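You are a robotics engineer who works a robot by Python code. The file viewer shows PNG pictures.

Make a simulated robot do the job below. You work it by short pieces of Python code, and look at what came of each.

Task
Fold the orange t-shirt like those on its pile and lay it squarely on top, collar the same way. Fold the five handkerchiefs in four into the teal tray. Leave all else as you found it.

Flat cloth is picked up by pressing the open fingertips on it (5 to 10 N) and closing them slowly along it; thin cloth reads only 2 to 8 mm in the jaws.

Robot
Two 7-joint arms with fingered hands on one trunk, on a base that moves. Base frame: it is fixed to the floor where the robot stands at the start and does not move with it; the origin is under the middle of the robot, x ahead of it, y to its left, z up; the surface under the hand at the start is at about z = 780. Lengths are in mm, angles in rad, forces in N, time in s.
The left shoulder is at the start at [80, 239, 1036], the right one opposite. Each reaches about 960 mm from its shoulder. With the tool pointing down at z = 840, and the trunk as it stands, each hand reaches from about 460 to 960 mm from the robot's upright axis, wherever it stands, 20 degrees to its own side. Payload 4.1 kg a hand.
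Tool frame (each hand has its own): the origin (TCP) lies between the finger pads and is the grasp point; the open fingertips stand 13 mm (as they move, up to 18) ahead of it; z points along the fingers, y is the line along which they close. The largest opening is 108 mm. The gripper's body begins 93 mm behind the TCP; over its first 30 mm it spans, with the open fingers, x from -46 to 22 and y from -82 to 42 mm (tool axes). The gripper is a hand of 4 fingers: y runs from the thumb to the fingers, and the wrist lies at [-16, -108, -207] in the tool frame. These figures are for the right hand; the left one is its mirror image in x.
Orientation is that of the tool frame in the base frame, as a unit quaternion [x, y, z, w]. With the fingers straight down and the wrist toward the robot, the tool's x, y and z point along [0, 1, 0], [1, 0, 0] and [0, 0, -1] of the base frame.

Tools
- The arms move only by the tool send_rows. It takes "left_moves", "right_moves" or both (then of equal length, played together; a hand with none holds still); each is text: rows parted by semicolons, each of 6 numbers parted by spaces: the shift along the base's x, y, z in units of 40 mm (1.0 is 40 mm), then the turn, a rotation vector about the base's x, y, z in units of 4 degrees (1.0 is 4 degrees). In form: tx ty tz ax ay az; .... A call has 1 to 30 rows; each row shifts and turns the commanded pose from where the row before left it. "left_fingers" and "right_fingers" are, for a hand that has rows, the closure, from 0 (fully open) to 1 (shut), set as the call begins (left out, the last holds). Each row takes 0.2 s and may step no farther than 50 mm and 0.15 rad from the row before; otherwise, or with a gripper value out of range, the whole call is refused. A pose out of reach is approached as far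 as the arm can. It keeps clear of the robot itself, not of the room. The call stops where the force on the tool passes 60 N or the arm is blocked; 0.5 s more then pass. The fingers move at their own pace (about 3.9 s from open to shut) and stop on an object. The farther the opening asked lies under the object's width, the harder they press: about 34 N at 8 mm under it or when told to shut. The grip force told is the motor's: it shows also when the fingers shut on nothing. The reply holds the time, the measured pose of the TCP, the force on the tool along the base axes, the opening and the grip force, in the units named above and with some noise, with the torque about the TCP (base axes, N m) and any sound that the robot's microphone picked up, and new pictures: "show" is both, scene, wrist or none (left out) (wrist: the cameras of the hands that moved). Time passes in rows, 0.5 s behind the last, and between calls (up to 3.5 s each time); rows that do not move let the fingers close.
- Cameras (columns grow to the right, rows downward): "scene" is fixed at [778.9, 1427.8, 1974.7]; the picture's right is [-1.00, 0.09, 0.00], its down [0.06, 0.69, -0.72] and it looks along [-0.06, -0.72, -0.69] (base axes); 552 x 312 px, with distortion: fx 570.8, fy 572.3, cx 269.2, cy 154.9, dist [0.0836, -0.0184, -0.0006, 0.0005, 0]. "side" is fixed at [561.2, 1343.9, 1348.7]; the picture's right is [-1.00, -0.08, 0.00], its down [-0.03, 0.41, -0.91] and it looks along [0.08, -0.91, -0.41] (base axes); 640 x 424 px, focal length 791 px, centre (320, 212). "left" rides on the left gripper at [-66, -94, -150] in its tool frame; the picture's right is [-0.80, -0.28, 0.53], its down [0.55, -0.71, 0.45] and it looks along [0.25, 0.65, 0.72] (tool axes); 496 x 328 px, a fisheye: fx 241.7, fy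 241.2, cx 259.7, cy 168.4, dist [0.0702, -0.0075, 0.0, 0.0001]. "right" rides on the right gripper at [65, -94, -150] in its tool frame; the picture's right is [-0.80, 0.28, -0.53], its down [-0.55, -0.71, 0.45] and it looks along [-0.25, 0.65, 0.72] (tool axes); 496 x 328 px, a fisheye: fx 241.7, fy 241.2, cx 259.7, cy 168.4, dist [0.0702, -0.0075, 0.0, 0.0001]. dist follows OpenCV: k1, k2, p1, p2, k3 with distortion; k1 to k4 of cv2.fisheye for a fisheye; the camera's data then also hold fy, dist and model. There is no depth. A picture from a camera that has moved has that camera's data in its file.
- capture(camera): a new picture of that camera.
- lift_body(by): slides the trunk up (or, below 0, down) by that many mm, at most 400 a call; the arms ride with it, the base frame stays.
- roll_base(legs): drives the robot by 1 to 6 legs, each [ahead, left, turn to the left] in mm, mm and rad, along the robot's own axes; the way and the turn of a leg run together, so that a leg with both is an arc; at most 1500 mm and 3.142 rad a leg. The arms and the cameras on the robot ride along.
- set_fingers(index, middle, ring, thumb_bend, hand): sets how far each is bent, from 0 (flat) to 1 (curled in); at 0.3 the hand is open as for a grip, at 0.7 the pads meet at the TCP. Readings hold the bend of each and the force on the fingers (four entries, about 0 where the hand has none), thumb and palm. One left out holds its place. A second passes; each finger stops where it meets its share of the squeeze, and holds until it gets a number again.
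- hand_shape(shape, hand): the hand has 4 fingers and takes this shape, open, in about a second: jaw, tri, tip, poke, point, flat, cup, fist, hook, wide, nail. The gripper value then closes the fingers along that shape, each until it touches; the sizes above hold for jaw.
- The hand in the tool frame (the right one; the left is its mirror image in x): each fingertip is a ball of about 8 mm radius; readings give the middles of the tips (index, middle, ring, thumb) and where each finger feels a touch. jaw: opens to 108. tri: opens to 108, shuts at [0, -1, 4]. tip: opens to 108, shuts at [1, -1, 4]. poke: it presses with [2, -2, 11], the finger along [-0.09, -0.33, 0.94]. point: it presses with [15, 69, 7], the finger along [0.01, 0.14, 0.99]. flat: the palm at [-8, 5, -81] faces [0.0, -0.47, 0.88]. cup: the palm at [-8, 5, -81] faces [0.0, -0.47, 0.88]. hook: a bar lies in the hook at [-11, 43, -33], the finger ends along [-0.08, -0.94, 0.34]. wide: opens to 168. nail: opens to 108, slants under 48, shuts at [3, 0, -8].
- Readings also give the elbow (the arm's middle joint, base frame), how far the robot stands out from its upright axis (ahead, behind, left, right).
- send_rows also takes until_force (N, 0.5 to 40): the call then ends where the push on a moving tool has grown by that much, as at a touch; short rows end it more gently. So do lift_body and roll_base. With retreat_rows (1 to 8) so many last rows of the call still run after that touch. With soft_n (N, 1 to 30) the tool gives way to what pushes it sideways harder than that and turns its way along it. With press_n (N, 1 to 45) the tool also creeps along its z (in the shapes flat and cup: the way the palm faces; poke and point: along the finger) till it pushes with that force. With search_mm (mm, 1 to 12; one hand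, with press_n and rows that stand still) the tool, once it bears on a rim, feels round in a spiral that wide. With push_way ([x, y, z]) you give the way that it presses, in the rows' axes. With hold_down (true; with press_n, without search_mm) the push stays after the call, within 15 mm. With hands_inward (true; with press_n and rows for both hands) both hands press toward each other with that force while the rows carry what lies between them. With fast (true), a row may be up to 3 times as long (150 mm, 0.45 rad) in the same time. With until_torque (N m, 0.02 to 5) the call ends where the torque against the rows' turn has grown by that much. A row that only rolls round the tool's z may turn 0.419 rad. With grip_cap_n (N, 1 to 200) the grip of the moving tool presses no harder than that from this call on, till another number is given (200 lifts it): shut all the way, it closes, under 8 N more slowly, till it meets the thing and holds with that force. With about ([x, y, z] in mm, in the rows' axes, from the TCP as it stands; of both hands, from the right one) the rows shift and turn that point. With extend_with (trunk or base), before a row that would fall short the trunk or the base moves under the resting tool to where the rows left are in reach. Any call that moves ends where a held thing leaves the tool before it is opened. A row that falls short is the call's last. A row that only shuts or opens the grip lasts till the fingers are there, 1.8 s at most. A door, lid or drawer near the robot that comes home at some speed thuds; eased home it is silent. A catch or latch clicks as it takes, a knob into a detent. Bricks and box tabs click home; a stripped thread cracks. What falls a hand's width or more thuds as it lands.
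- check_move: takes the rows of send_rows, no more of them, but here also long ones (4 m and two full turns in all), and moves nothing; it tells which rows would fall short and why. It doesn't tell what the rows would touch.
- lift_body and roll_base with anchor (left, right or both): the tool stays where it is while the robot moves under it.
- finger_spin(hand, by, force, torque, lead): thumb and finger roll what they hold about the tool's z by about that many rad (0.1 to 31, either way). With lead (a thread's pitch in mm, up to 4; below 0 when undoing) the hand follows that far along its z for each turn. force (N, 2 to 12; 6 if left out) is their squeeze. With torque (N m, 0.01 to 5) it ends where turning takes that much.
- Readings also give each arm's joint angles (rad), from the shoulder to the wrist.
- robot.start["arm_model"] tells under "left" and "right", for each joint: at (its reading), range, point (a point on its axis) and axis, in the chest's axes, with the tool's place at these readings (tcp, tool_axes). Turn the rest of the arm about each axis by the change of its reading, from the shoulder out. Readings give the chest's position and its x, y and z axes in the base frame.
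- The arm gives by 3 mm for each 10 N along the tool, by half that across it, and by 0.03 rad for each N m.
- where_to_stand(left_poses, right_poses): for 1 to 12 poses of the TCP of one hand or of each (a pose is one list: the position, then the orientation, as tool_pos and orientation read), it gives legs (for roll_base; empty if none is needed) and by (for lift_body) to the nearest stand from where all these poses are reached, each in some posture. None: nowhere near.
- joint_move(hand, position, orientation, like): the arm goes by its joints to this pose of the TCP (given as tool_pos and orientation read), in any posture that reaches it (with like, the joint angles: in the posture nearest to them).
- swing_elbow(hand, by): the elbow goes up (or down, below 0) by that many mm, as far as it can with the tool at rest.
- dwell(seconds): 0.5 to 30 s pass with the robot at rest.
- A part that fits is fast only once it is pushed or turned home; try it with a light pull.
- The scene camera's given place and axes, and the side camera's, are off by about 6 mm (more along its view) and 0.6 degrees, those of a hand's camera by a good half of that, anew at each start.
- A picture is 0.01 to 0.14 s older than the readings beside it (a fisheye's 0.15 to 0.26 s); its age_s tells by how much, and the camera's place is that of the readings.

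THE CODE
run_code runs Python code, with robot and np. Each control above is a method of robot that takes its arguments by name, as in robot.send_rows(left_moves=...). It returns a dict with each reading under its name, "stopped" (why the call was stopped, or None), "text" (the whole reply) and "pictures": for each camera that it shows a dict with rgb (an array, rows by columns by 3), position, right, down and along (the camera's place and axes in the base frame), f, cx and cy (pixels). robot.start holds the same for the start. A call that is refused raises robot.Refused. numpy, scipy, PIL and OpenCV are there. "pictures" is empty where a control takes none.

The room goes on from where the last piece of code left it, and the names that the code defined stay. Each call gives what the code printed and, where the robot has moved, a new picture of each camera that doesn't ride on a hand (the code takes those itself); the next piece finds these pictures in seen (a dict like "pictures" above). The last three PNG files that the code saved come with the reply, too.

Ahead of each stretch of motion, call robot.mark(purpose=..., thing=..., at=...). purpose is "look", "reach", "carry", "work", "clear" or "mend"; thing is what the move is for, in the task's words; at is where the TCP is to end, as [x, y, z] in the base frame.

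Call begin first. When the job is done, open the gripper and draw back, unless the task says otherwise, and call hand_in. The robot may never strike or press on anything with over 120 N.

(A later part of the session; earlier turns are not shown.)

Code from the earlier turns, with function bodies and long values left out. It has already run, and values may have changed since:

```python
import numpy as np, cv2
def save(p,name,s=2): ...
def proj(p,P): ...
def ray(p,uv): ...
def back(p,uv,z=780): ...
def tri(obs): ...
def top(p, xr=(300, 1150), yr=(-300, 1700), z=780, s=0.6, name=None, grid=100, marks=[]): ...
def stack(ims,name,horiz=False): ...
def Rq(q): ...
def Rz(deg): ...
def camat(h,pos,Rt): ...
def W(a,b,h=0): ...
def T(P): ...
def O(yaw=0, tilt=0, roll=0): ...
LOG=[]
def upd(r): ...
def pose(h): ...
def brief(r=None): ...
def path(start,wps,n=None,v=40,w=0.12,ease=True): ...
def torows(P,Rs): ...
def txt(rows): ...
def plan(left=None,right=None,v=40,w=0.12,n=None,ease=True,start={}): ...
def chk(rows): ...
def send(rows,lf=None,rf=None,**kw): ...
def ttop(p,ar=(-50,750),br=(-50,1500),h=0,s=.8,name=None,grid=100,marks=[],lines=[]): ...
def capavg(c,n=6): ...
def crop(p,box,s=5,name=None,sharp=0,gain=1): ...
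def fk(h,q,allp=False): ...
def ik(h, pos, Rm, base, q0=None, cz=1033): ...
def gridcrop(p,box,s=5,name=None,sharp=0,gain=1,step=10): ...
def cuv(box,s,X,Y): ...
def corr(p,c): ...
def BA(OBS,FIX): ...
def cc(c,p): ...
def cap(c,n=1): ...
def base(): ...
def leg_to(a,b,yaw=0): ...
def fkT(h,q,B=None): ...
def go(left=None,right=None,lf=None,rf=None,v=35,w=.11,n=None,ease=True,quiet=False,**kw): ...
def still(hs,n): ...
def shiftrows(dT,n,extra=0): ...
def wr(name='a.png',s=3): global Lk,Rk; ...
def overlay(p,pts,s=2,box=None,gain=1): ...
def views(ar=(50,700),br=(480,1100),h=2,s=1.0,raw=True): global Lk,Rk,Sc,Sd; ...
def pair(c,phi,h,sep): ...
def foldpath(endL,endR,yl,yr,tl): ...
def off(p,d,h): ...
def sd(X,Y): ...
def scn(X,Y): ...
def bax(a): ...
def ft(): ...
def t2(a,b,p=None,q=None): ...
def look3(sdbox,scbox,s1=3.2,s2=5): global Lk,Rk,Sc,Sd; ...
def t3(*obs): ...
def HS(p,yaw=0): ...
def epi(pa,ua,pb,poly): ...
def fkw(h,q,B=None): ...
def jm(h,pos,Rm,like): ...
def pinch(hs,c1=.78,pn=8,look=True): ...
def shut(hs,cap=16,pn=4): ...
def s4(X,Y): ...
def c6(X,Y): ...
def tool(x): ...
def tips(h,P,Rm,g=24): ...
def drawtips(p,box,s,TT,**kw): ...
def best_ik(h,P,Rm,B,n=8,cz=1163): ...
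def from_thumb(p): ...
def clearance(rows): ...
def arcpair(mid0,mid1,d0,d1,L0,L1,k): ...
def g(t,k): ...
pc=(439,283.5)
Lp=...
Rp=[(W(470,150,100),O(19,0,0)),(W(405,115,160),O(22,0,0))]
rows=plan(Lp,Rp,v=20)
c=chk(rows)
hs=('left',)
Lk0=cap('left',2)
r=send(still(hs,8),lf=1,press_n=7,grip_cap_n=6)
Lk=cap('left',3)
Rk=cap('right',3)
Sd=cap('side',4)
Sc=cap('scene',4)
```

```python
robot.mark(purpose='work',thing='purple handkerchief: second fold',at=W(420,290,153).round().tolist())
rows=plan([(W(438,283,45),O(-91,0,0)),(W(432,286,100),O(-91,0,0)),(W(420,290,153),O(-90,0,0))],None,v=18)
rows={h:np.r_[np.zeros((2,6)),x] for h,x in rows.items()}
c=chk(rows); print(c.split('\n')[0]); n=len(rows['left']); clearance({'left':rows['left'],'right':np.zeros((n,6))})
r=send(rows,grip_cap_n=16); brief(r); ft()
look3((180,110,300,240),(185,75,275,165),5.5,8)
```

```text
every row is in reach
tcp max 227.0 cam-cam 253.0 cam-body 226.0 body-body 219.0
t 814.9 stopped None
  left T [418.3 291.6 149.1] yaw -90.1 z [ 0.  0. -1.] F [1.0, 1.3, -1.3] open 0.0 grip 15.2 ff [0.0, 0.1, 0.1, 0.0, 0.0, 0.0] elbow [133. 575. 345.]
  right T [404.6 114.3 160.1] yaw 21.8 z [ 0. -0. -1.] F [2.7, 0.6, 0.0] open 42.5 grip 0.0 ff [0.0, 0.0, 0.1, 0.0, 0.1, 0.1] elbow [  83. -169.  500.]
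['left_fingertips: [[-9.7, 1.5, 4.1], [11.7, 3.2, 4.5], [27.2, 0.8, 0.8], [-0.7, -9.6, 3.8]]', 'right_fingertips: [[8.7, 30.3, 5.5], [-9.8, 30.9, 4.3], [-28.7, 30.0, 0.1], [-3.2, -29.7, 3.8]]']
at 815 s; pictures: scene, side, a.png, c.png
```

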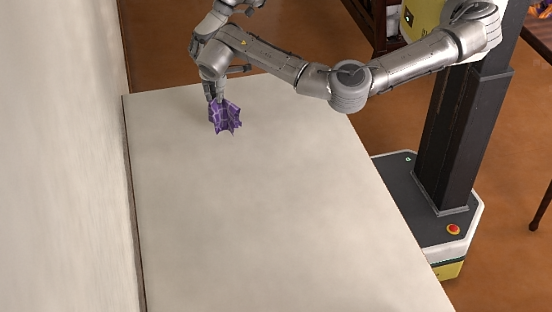

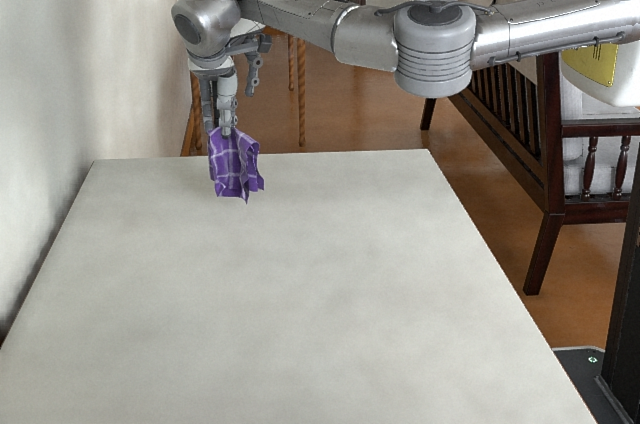

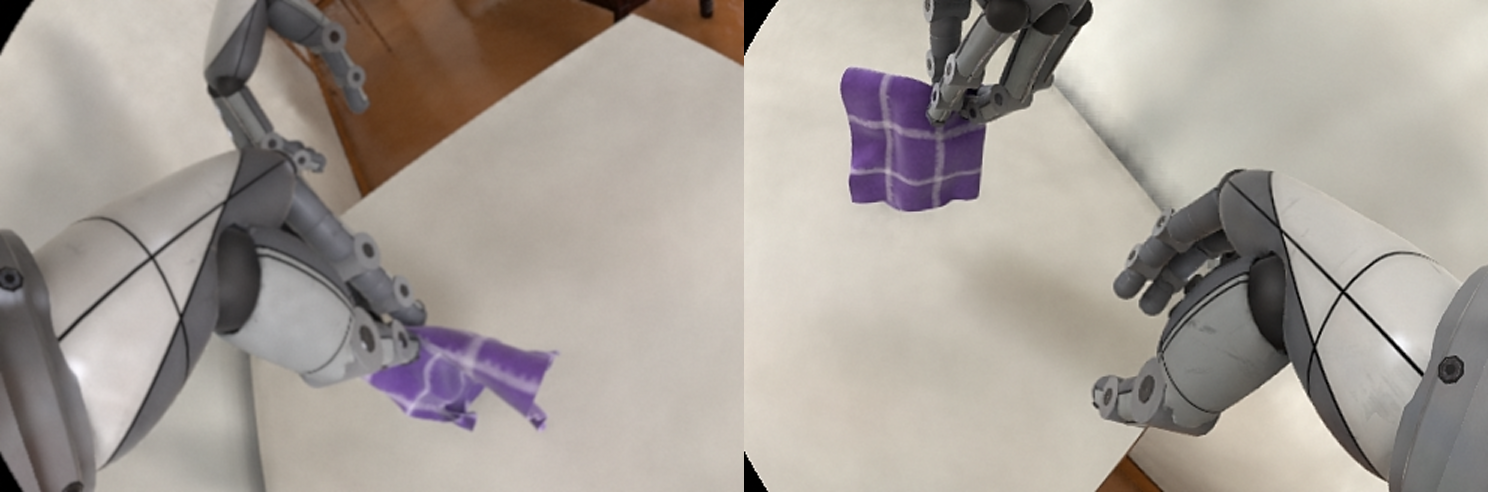

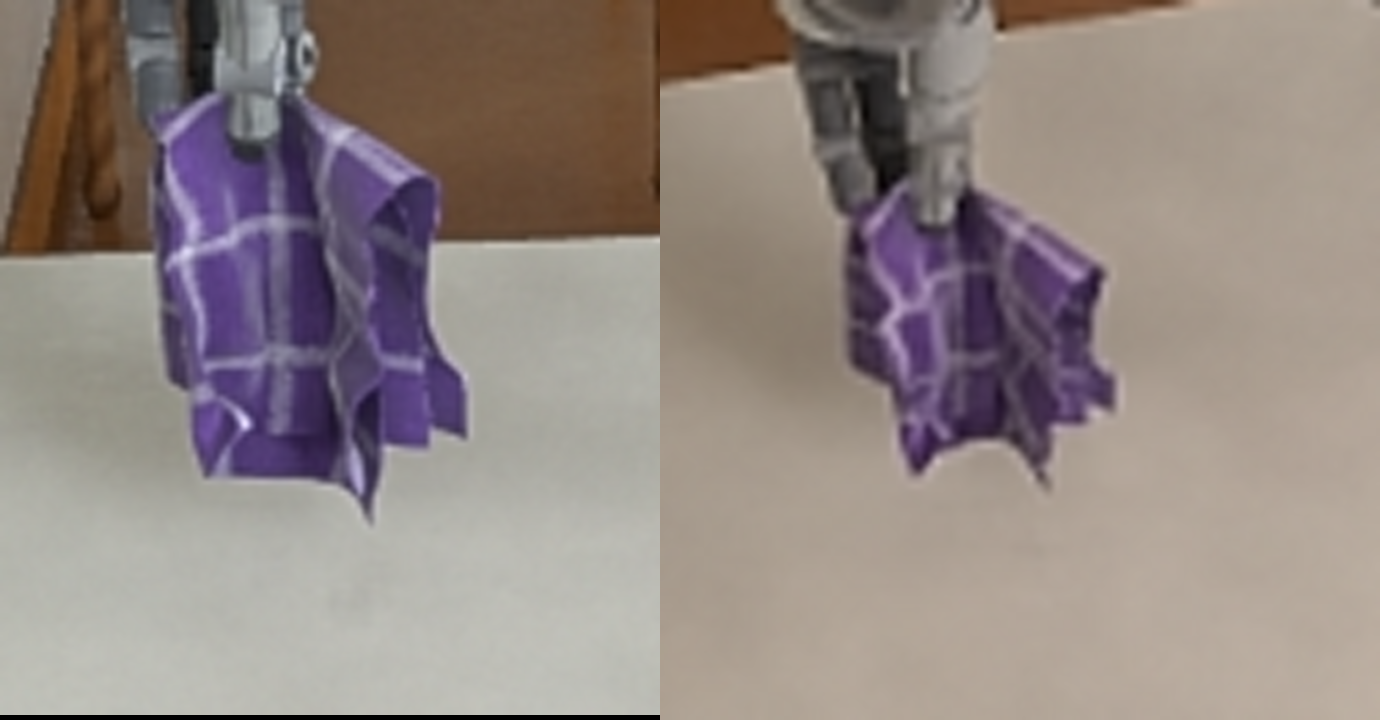

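```python
B=base(); dB=np.array([B[0]+328,B[1]-995]); print(B,dB)
def WB(a,b,h): return W(a+dB[0],b+dB[1],h)
Lp=[(W(408,345,178),O(-64,6,-5)),(W(396,415,200),O(-33,8,-11)),(WB(388,1215,210),O(-6,4,-16))]
Rp=[(W(408,135,160),O(23,0,0)),(W(414,185,160),O(24,0,0)),(WB(420,985,160),O(25,0,0))]
rows=plan(Lp,Rp,v=20,w=.09); c=chk(rows); print(len(rows['left']),c.split('\n')[0]); clearance(rows)
Bt=(-328,995,0)
for p,o in [((388,1215,210),O(-6,4,-16)),((480,1215,120),O(-6,0,-16)),((550,1215,64),O(-6,0,-10)),((570,1215,66),O(-6,3,-8)),((580,1215,100),O(-6,5,-5))]:
    b=best_ik('left',W(*p),o,Bt,n=3); print(p,None if b is None else (round(float(b[0]),2),b[1].round(2)))
```

```text
(np.float64(-327.26274009577423), np.float64(256.1645153900237), np.float64(0.5413529738155702)) [ 7.37259904e-01 -7.38835485e+02]
19 every row is in reach
tcp max 238.0 cam-cam 210.0 cam-body 226.0 body-body 222.0
(388, 1215, 210) (0.64, array([ 0.89,  0.97, -0.67,  1.87,  0.99, -1.18,  0.93]))
(480, 1215, 120) (1.08, array([ 1.07,  0.83, -0.97,  1.39,  1.12, -0.93,  0.75]))
(550, 1215, 64) (0.85, array([ 1.25,  0.62, -1.26,  0.88,  1.32, -0.73,  0.53]))
(570, 1215, 66) (0.74, array([ 1.27,  0.56, -1.29,  0.78,  1.32, -0.67,  0.49]))
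(580, 1215, 100) (0.78, array([ 1.29,  0.58, -1.24,  0.82,  1.2 , -0.72,  0.54]))
at 816 s; pictures: scene, side
```

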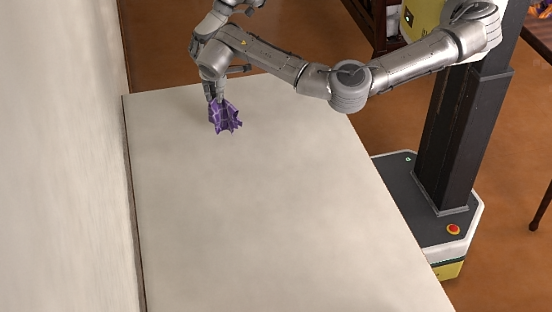

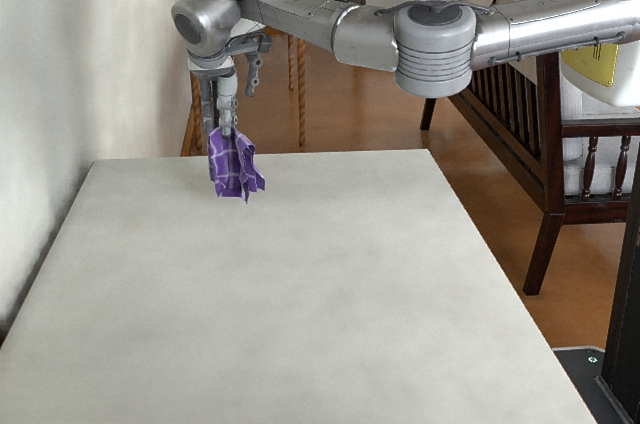

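```python
robot.mark(purpose='carry',thing='purple handkerchief to the teal tray',at=W(550,1215,64).round().tolist())
r=send(rows); brief(r)
look3((200,70,310,220),(205,85,285,185),5,7)
```

```text
t 821.2 stopped None
  left T [390.5 475.4 210. ] yaw -6.0 z [ 0.04 -0.28 -0.96] F [0.5, 1.9, 0.1] open 0.0 grip 16.2 ff [0.0, 0.1, 0.0, 0.1, 0.1, 0.0] elbow [ 13. 780. 349.]
  right T [420.5 246.3 160.2] yaw 25.1 z [-0. -0. -1.] F [1.3, -0.7, -0.9] open 42.5 grip 0.0 ff [0.0, 0.0, 0.0, 0.1, 0.0, 0.1] elbow [128. -71. 488.]
at 821 s; pictures: scene, side, a.png, c.png
```

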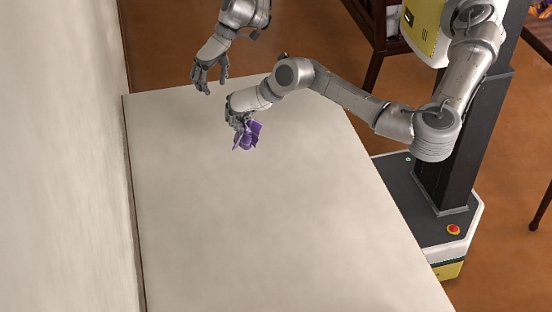

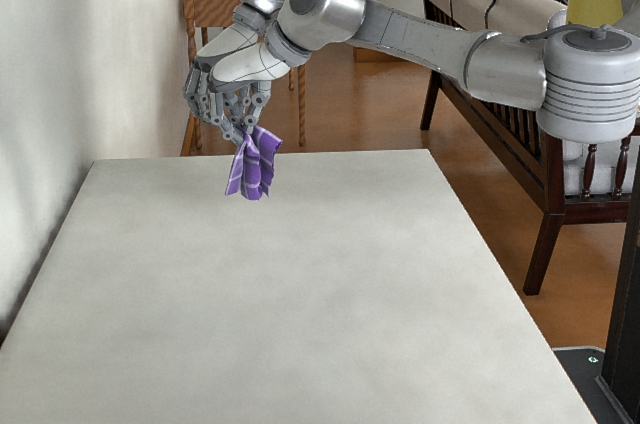

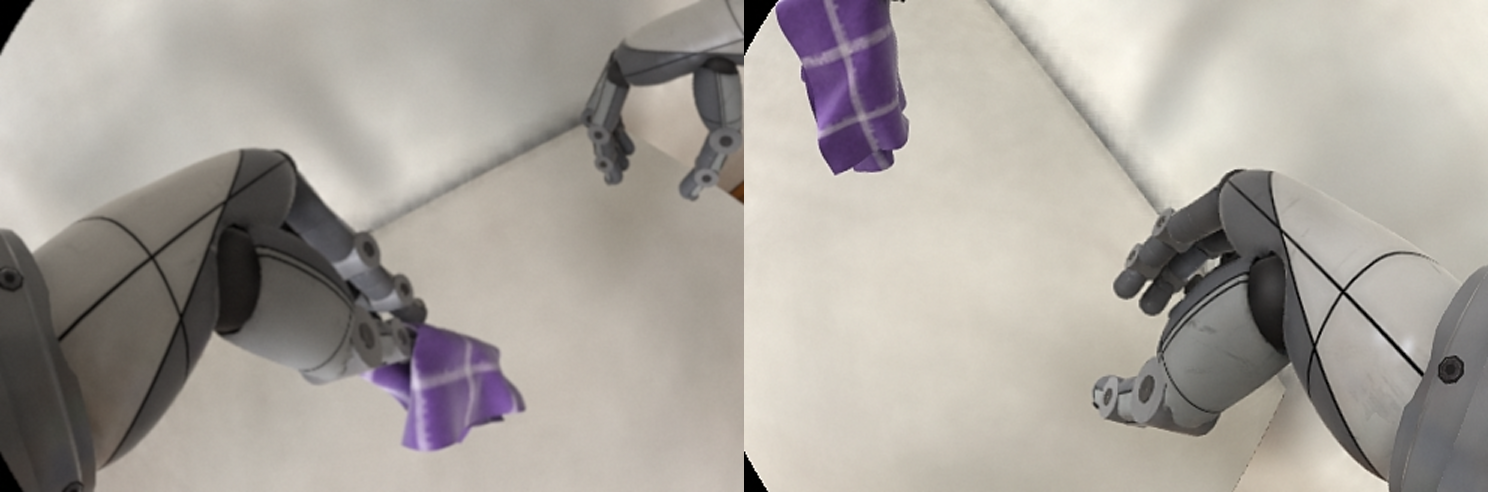

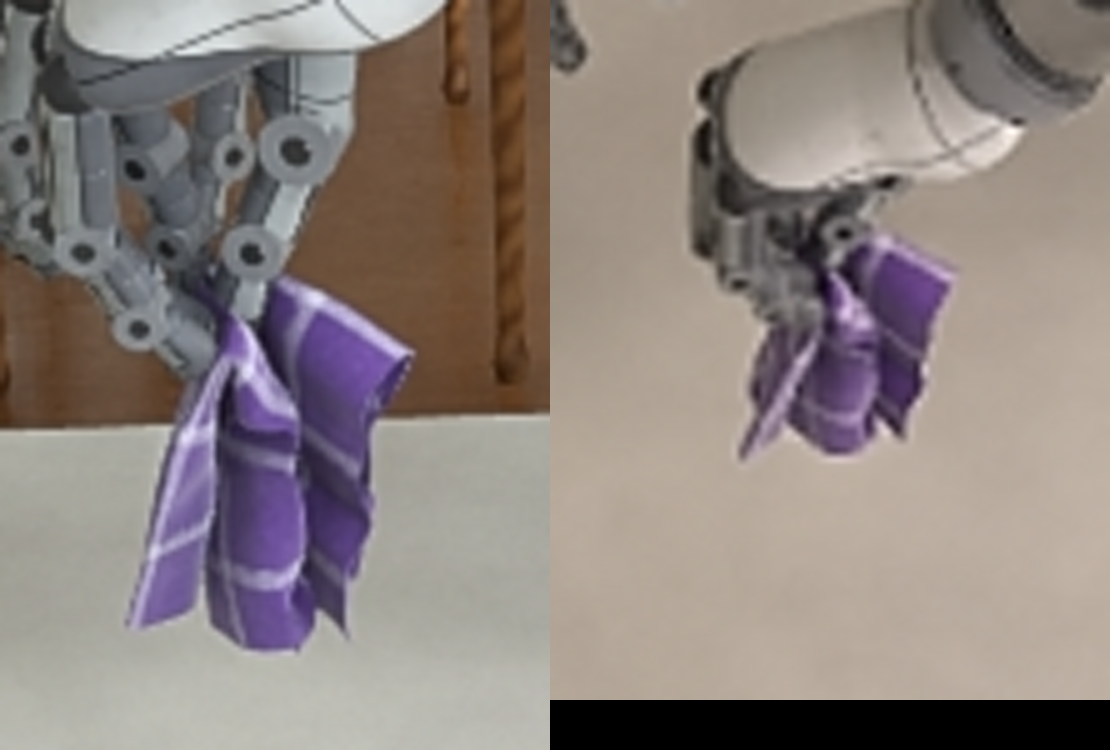

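```python
Lk=cap('left',4);Rk=cap('right',4);Sd=cap('side',8);Sc=cap('scene',8)
stack([gridcrop(Lk,(235,205,360,310),6.5,gain=1.1,sharp=.4),gridcrop(Rk,(10,0,125,125),6,gain=1.3,sharp=.4)],'a.png',True)
stack([gridcrop(Sd,(218,115,290,205),9,sharp=.6),gridcrop(Sc,(226,112,270,156),17,sharp=.6)],'c.png',True)
```

```text
at 822 s; pictures: a.png, c.png
```

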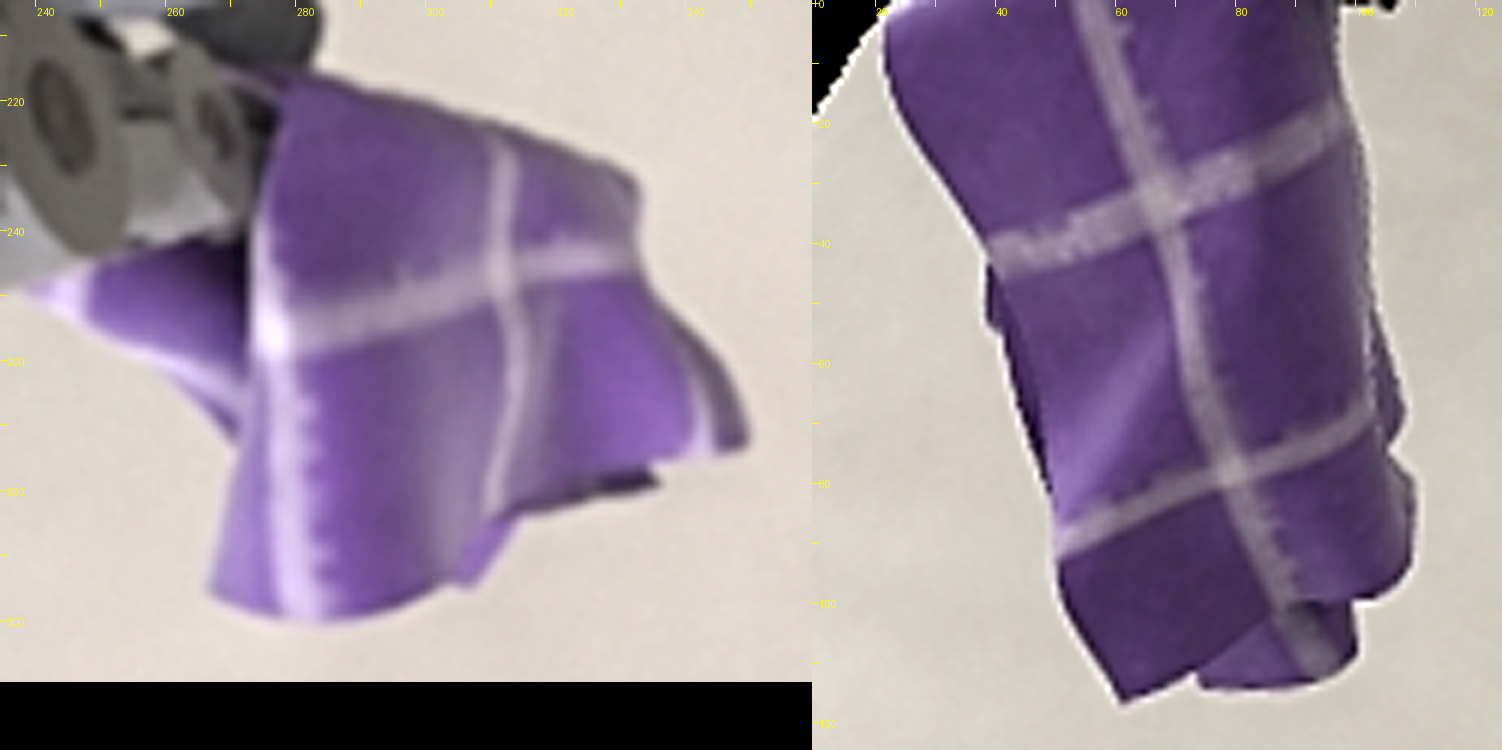

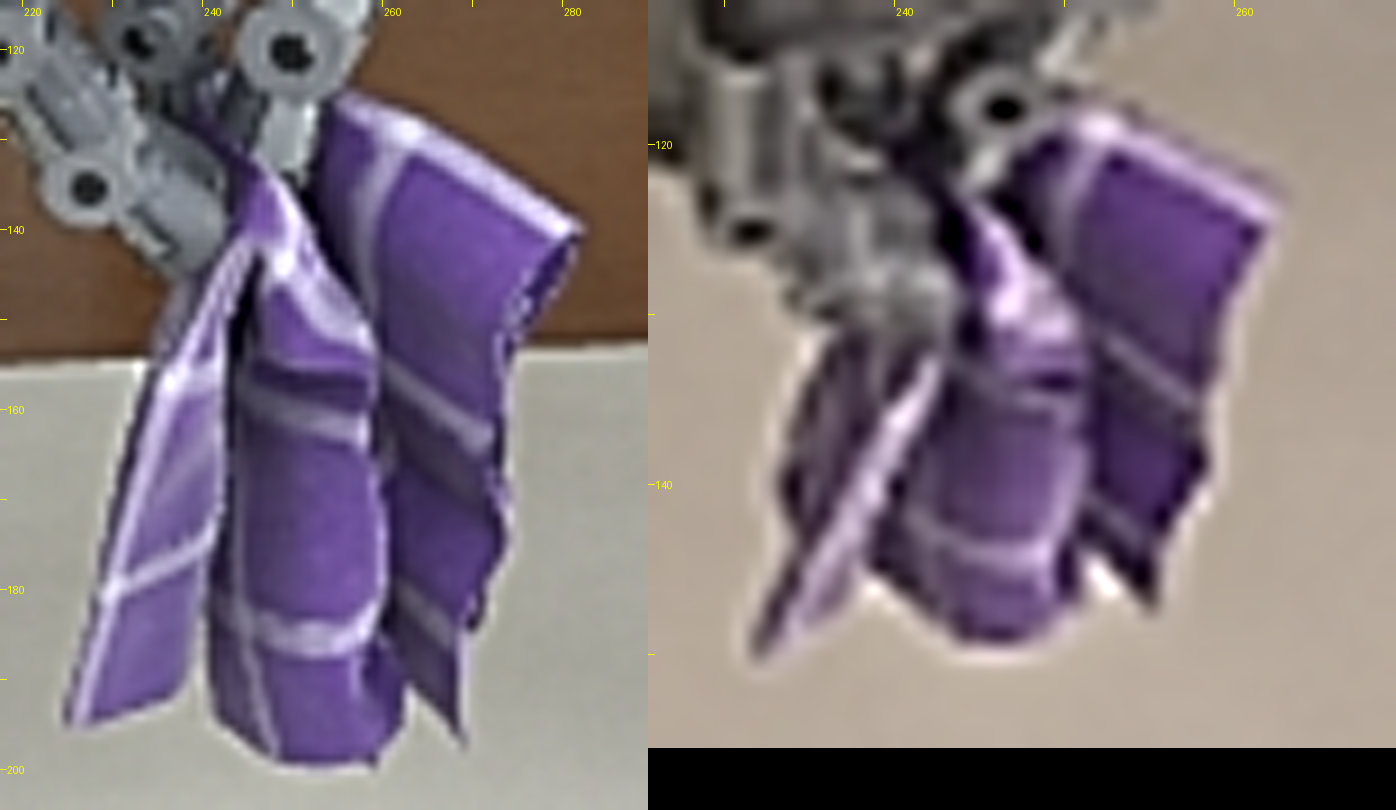

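```python
obs={'crest end':[(281,299),None,(281.5,139.5),(262.3,124)],
'crest near2':[(276,256),None,(262,128.5),(252,119)],
'finger-half x4 near2':[(312,246),(67,33),None,None],
'finger-half x4 edge':[(311,283),(39,43),None,None],
'finger-half x5 near2':[(331,243),(79,78),None,None],
'finger-half corner':[(349,272),(61,116),None,None],
'thumb-half corner':[(336,279),None,(269,197),(255.3,147)],
'finger-half fold corner':[None,None,(225,194.5),(232,150)],
'thumb-half fold bottom':[None,None,(252,199.5),(246,149)],
'fold1 top':[None,None,(249,143),(246.5,128.5)]}
P,Rm=pose('left')
for k,v in obs.items():
    q=t3(*[(p,u) for p,u in zip((Lk,Rk,Sd,Sc),v) if u is not None]); print(k,q,(np.array(q[0])-T(P)).round())
```

```text
crest end ([330.9, 487.8, 195.7], [1.0, 1.4, 0.5]) [-60.  12. -14.]
crest near2 ([356.3, 476.9, 209.1], [0.3, 0.3, 0.1]) [-34.   1.  -1.]
finger-half x4 near2 ([361.7, 450.8, 180.0], [0.3, 0.3]) [-29. -25. -30.]
finger-half x4 edge ([340.5, 465.3, 164.9], [0.1, 0.1]) [-50. -10. -45.]
finger-half x5 near2 ([368.2, 431.8, 145.2], [1.3, 1.3]) [-22. -44. -65.]
finger-half corner ([346.4, 426.9, 107.5], [0.1, 0.1]) [ -44.  -49. -102.]
thumb-half corner ([348.2, 444.1, 84.9], [5.8, 3.8, 8.7]) [ -42.  -31. -125.]
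finger-half fold corner ([414.3, 474.3, 108.3], [0.1, 0.1]) [  24.   -1. -102.]
thumb-half fold bottom ([374.4, 467.9, 96.2], [0.5, 0.5]) [ -16.   -8. -114.]
fold1 top ([375.5, 493.3, 193.9], [0.2, 0.2]) [-15.  18. -16.]
at 822 s; pictures: none, as the robot has not moved
```

```python
robot.mark(purpose='mend',thing='purple handkerchief: let it hang open again',at=WB(388,1215,212).round().tolist())
Lp=[(WB(388,1215,212),O(-6,-8,14))]
rows=plan(Lp,None,v=20,w=.08); c=chk(rows); n=len(rows['left']); print(n,c.split('\n')[0]); clearance({'left':rows['left'],'right':np.zeros((n,6))})
if c.startswith('every'):
    r=send(rows); brief(r)
    look3((200,70,310,220),(205,85,285,185),5,7)
```

```text
9 every row is in reach
tcp max 238.0 cam-cam 127.0 cam-body 201.0 body-body 242.0
t 823.9 stopped None
  left T [389.2 476.5 211.8] yaw -6.0 z [-0.11  0.25 -0.96] F [1.6, 2.6, -1.8] open 0.0 grip 15.7 ff [0.1, 0.1, 0.0, 0.0, 0.0, 0.0] elbow [ 78. 710. 398.]
  right T [420.5 245.8 160.4] yaw 25.1 z [-0. -0. -1.] F [2.0, -0.5, -0.5] open 42.5 grip 0.1 ff [0.0, 0.0, 0.0, 0.0, 0.1, 0.1] elbow [128. -71. 488.]
at 824 s; pictures: scene, side, a.png, c.png
```

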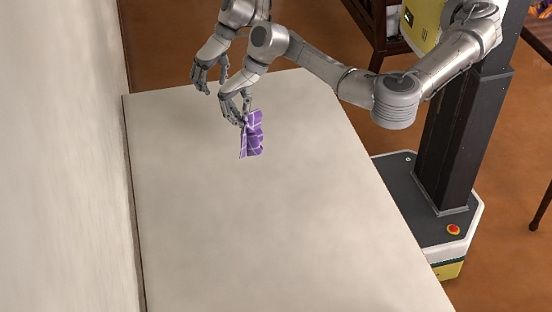

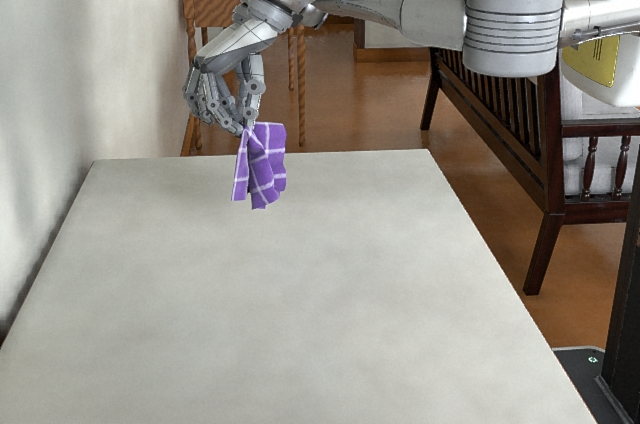

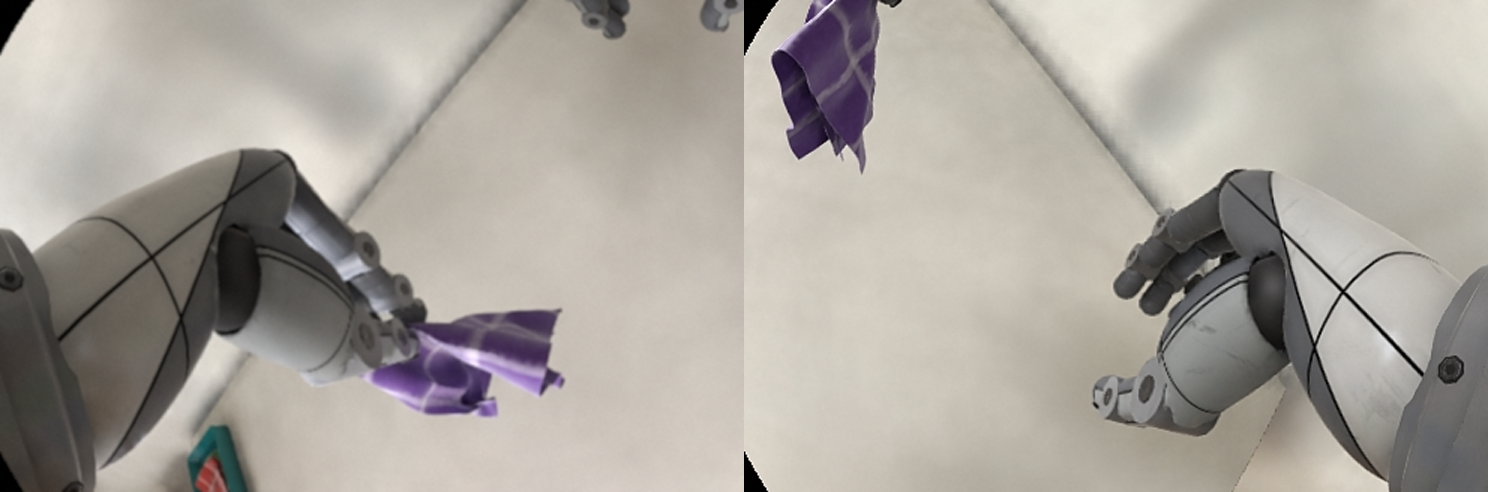

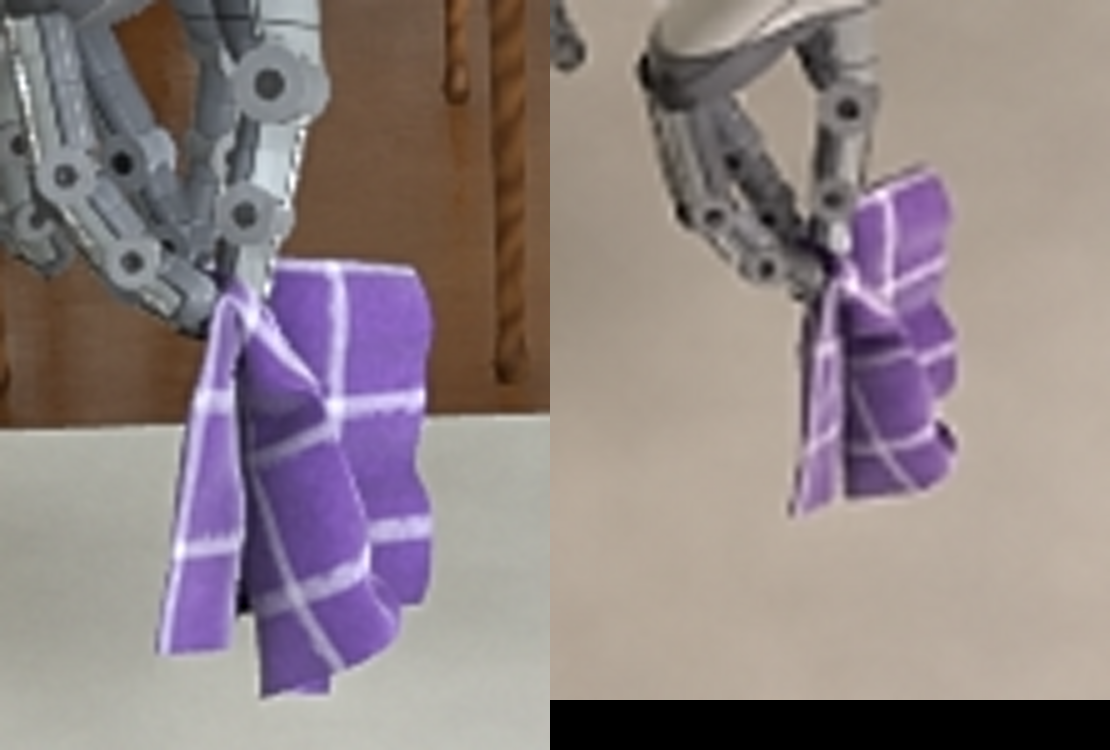

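```python
robot.mark(purpose='carry',thing='purple handkerchief to the teal tray',at=W(550,1215,64).round().tolist())
leg=leg_to(-328,995,0); print(leg)
r=upd(robot.roll_base(legs=[leg])); LOG.append(r['text']); brief(r); print(base())
Lk=cap('left',4);Rk=cap('right',4)
stack([gridcrop(Lk,(0,0,496,328),1.7,step=20),gridcrop(Rk,(0,0,496,328),1.7,gain=1.2,step=20)],'a.png',True)
stack([ttop(p,ar=(380,680),br=(1050,1350),h=28,s=2.2,grid=50) for p in (Lk,Rk)],'b.png',True)
```

```text
[2.753149150835163, 738.8334711119344, -0.00944839180854437]
t 828.8 stopped None
  left T [ 394.  1205.5  211.2] yaw -7.0 z [-0.1   0.26 -0.96] F [0.6, 1.5, -1.8] open 0.0 grip 16.1 ff [0.0, 0.0, 0.1, 0.0, 0.0, 0.1] elbow [  88. 1444.  398.]
  right T [421.5 974.2 160.3] yaw 24.1 z [-0. -0. -1.] F [1.7, 0.1, 0.0] open 42.5 grip 0.0 ff [0.0, 0.0, 0.0, 0.1, 0.0, 0.1] elbow [123. 662. 488.]
(np.float64(-326.6445907476794), np.float64(999.1663982216782), np.float64(-0.5472668369329927))
at 829 s; pictures: scene, side, a.png, b.png
```

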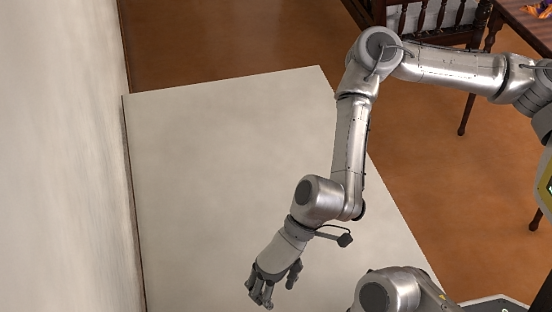

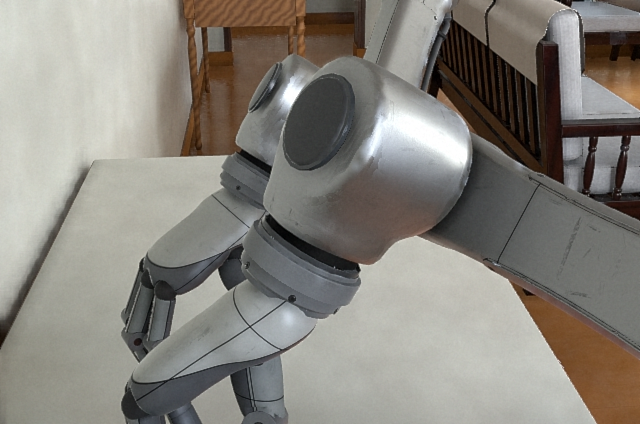

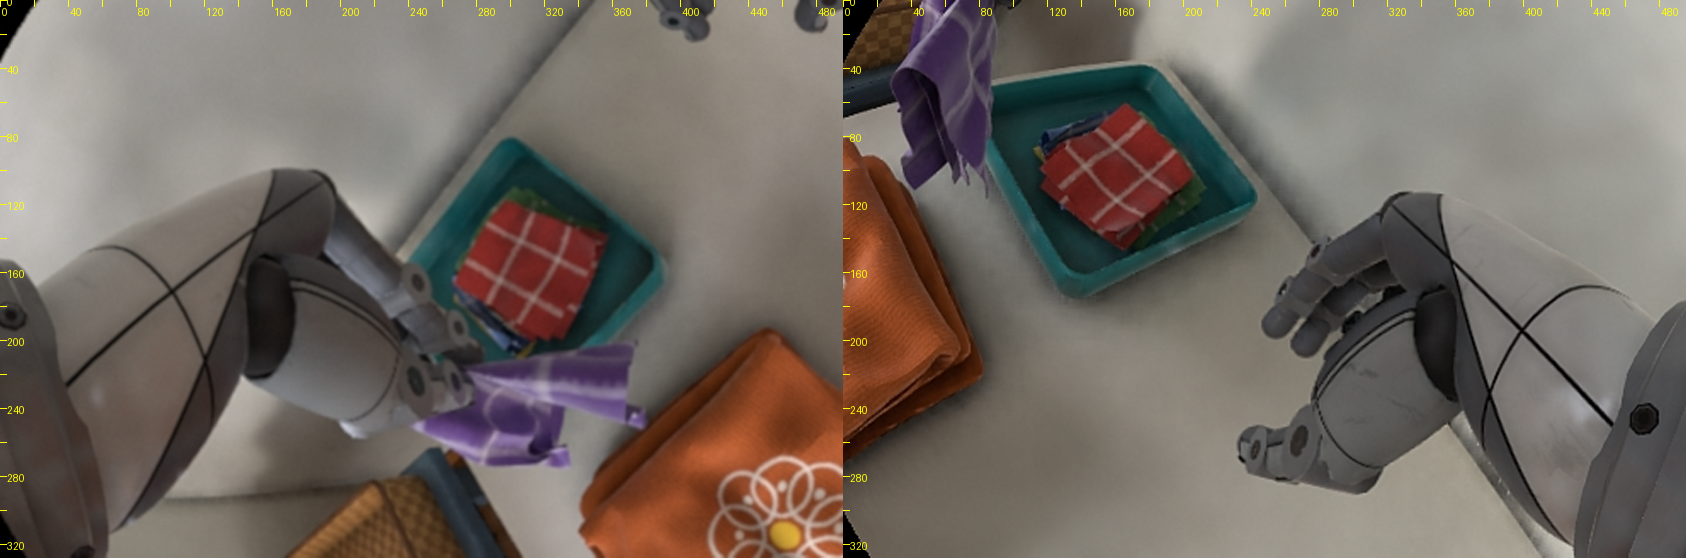

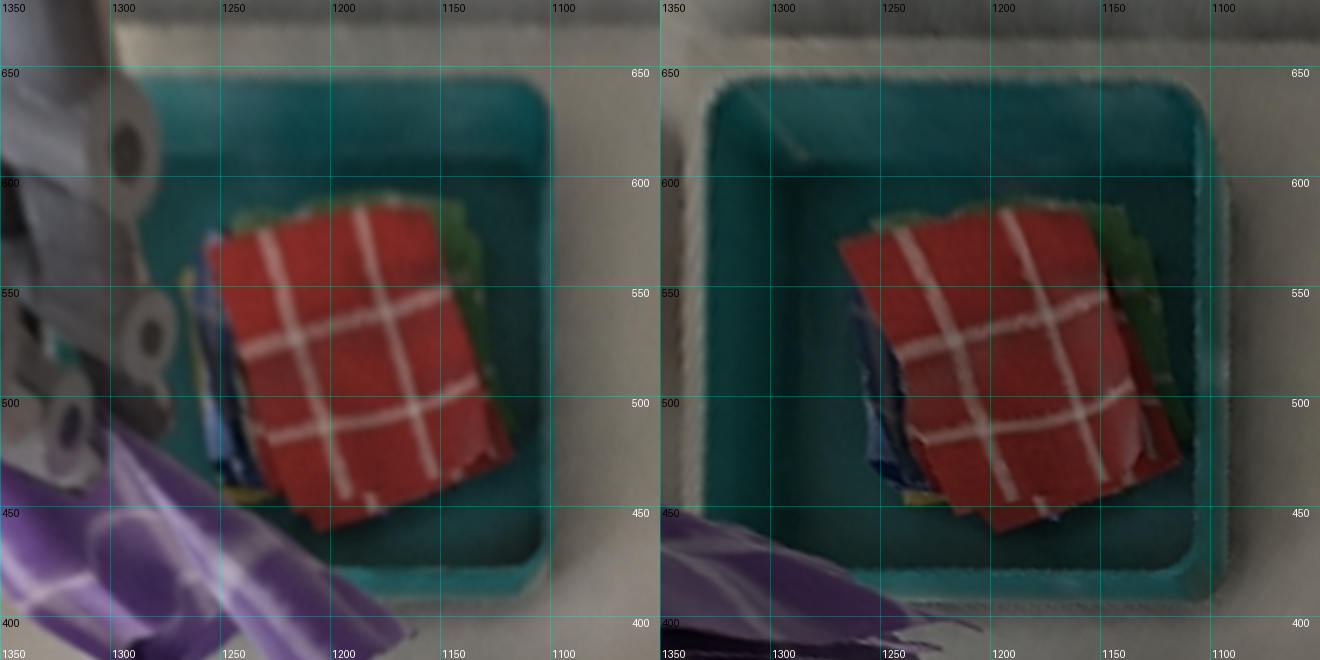

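```python
stack([gridcrop(Lk,(245,95,385,215),6,gain=1.5,sharp=.4),gridcrop(Rk,(100,50,230,160),6,gain=1.7,sharp=.4)],'a.png',True)
Lp=[(W(420,1207,181),O(9,-8,13)),(W(447,1208,146),O(21,-8,12)),(W(476,1209,121),O(23,-8,10)),(W(511,1210,95),O(23,-6,7)),(W(546,1211,72),O(22,-4,4))]
rows=plan(Lp,None,v=15,w=.08); c=chk(rows); n=len(rows['left']); print(n,c); clearance({'left':rows['left'],'right':np.zeros((n,6))})
```

```text
17 every row is in reach
left fingertips at the last pose, as now bent (base frame): [[801.0, 1023.0, 848.0], [789.0, 1041.0, 850.0], [779.0, 1054.0, 855.0], [786.0, 1025.0, 851.0]]
tcp max 282.0 cam-cam 116.0 cam-body 139.0 body-body 239.0
at 829 s; pictures: scene, side, a.png
```

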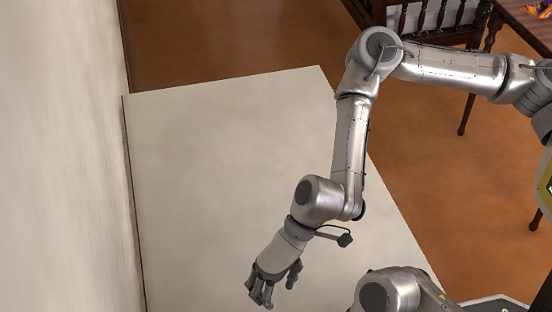

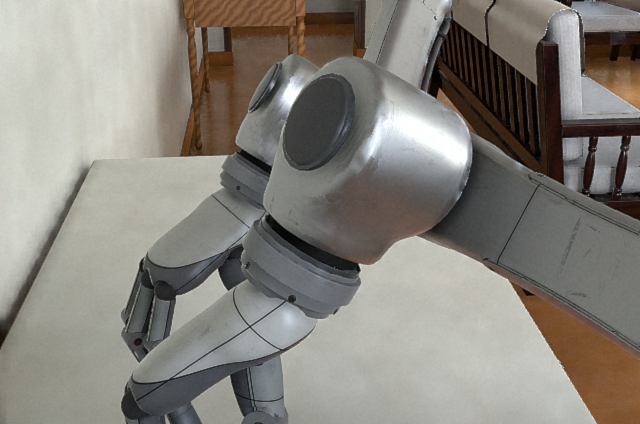

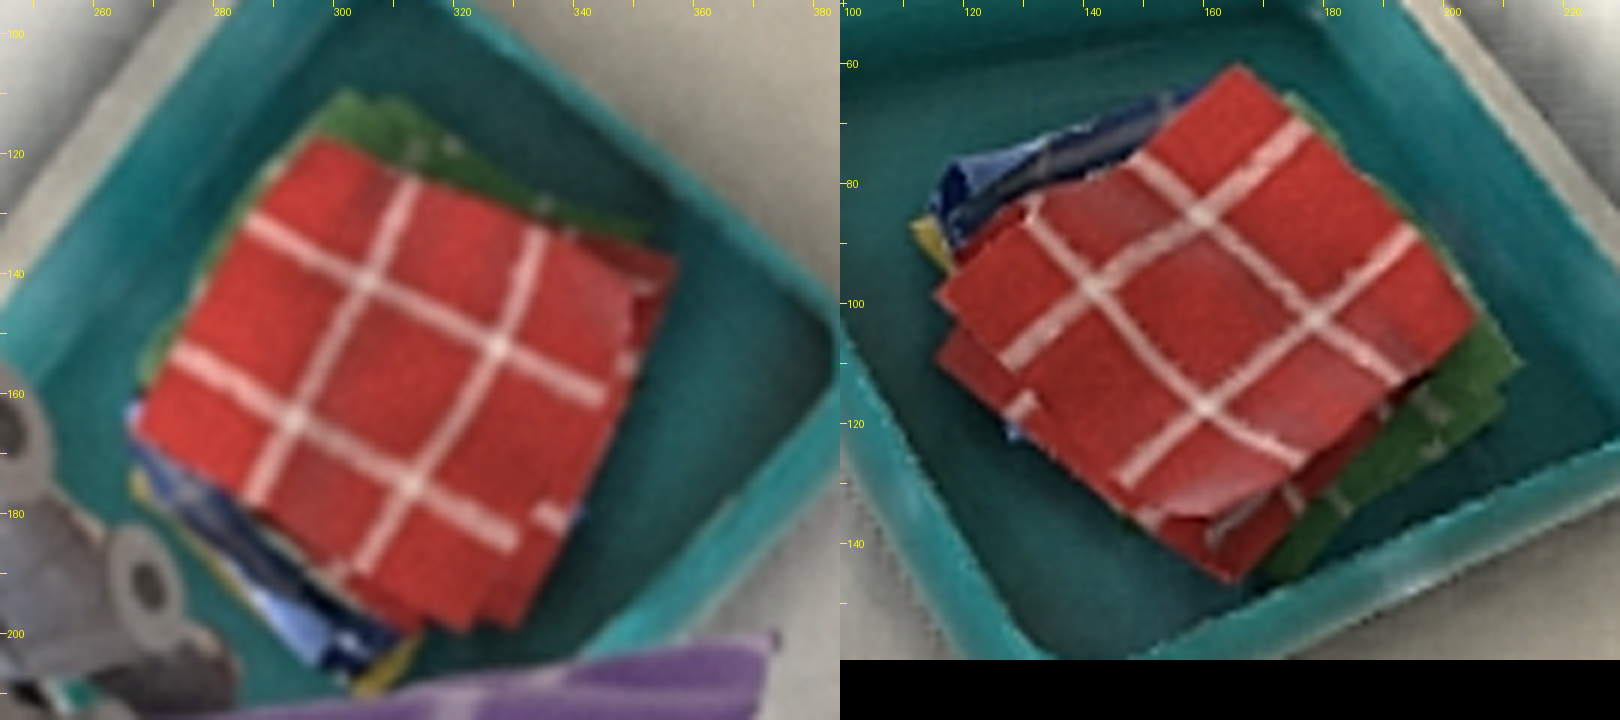

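```python
for a,b in [((286,131),(194.5,88)),((273,153),(177,70)),((266.5,166),(166,60.5)),((297,117.5),(205,102.5)),((306,141),(178.5,102.5)),((293,164.5),(160,85.5)),((327.5,152.5),(160.5,117.5)),((313,175),(141.5,97.5)),((330,185),(127.5,110)),((344.5,161),(147,129.5)),((357,138),(164,146.5)),((297,205),(119,77))]:
    print(t2(a,b))
```

```text
([571.6, 1183.8, 41.7], 1.0)
([558.6, 1224.1, 47.9], 0.6)
([547.9, 1245.6, 52.4], 0.6)
([578.3, 1155.6, 33.5], 1.2)
([536.2, 1173.6, 29.0], 0.9)
([526.4, 1216.3, 28.1], 0.6)
([497.2, 1163.0, 20.9], 0.6)
([483.6, 1201.4, 30.9], 1.0)
([456.8, 1194.0, 21.4], 0.3)
([468.4, 1154.2, 17.0], 0.2)
([474.3, 1116.8, 22.1], 1.4)
([469.6, 1252.3, 30.1], 0.2)
at 829 s; pictures: none, as the robot has not moved
```

```python
Lp=[(W(420,1207,181),O(9,-8,13)),(W(447,1208,146),O(21,-8,12)),(W(476,1209,120),O(23,-8,10)),(W(511,1210,93),O(23,-6,7)),(W(545,1211,68),O(22,-4,4))]
robot.mark(purpose='carry',thing='purple handkerchief to the teal tray',at=W(545,1211,68).round().tolist())
r=go(Lp,None,v=15,w=.08)
Lk=cap('left',4);Rk=cap('right',4)
stack([gridcrop(Lk,(180,100,460,328),3,gain=1.4,sharp=.4),gridcrop(Rk,(60,0,260,180),4,gain=1.6,sharp=.4)],'a.png',True)
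stack([ttop(p,ar=(380,680),br=(1050,1350),h=38,s=2.2,grid=50) for p in (Lk,Rk)],'b.png',True)
```

```text
18 rows
t 833.8 stopped None
  left T [ 545.4 1211.1   67.6] yaw 22.0 z [-0.09  0.04 -1.  ] F [0.8, 1.5, 0.2] open 0.0 grip 16.5 ff [0.1, 0.1, 0.0, 0.1, 0.0, 0.0] elbow [ 135. 1303.  315.]
  right T [421.5 973.7 160.3] yaw 24.1 z [-0. -0. -1.] F [1.3, 0.2, -0.4] open 42.5 grip 0.1 ff [0.1, 0.0, 0.0, 0.0, 0.1, 0.0] elbow [123. 662. 488.]
at 834 s; pictures: scene, side, a.png, b.png
```

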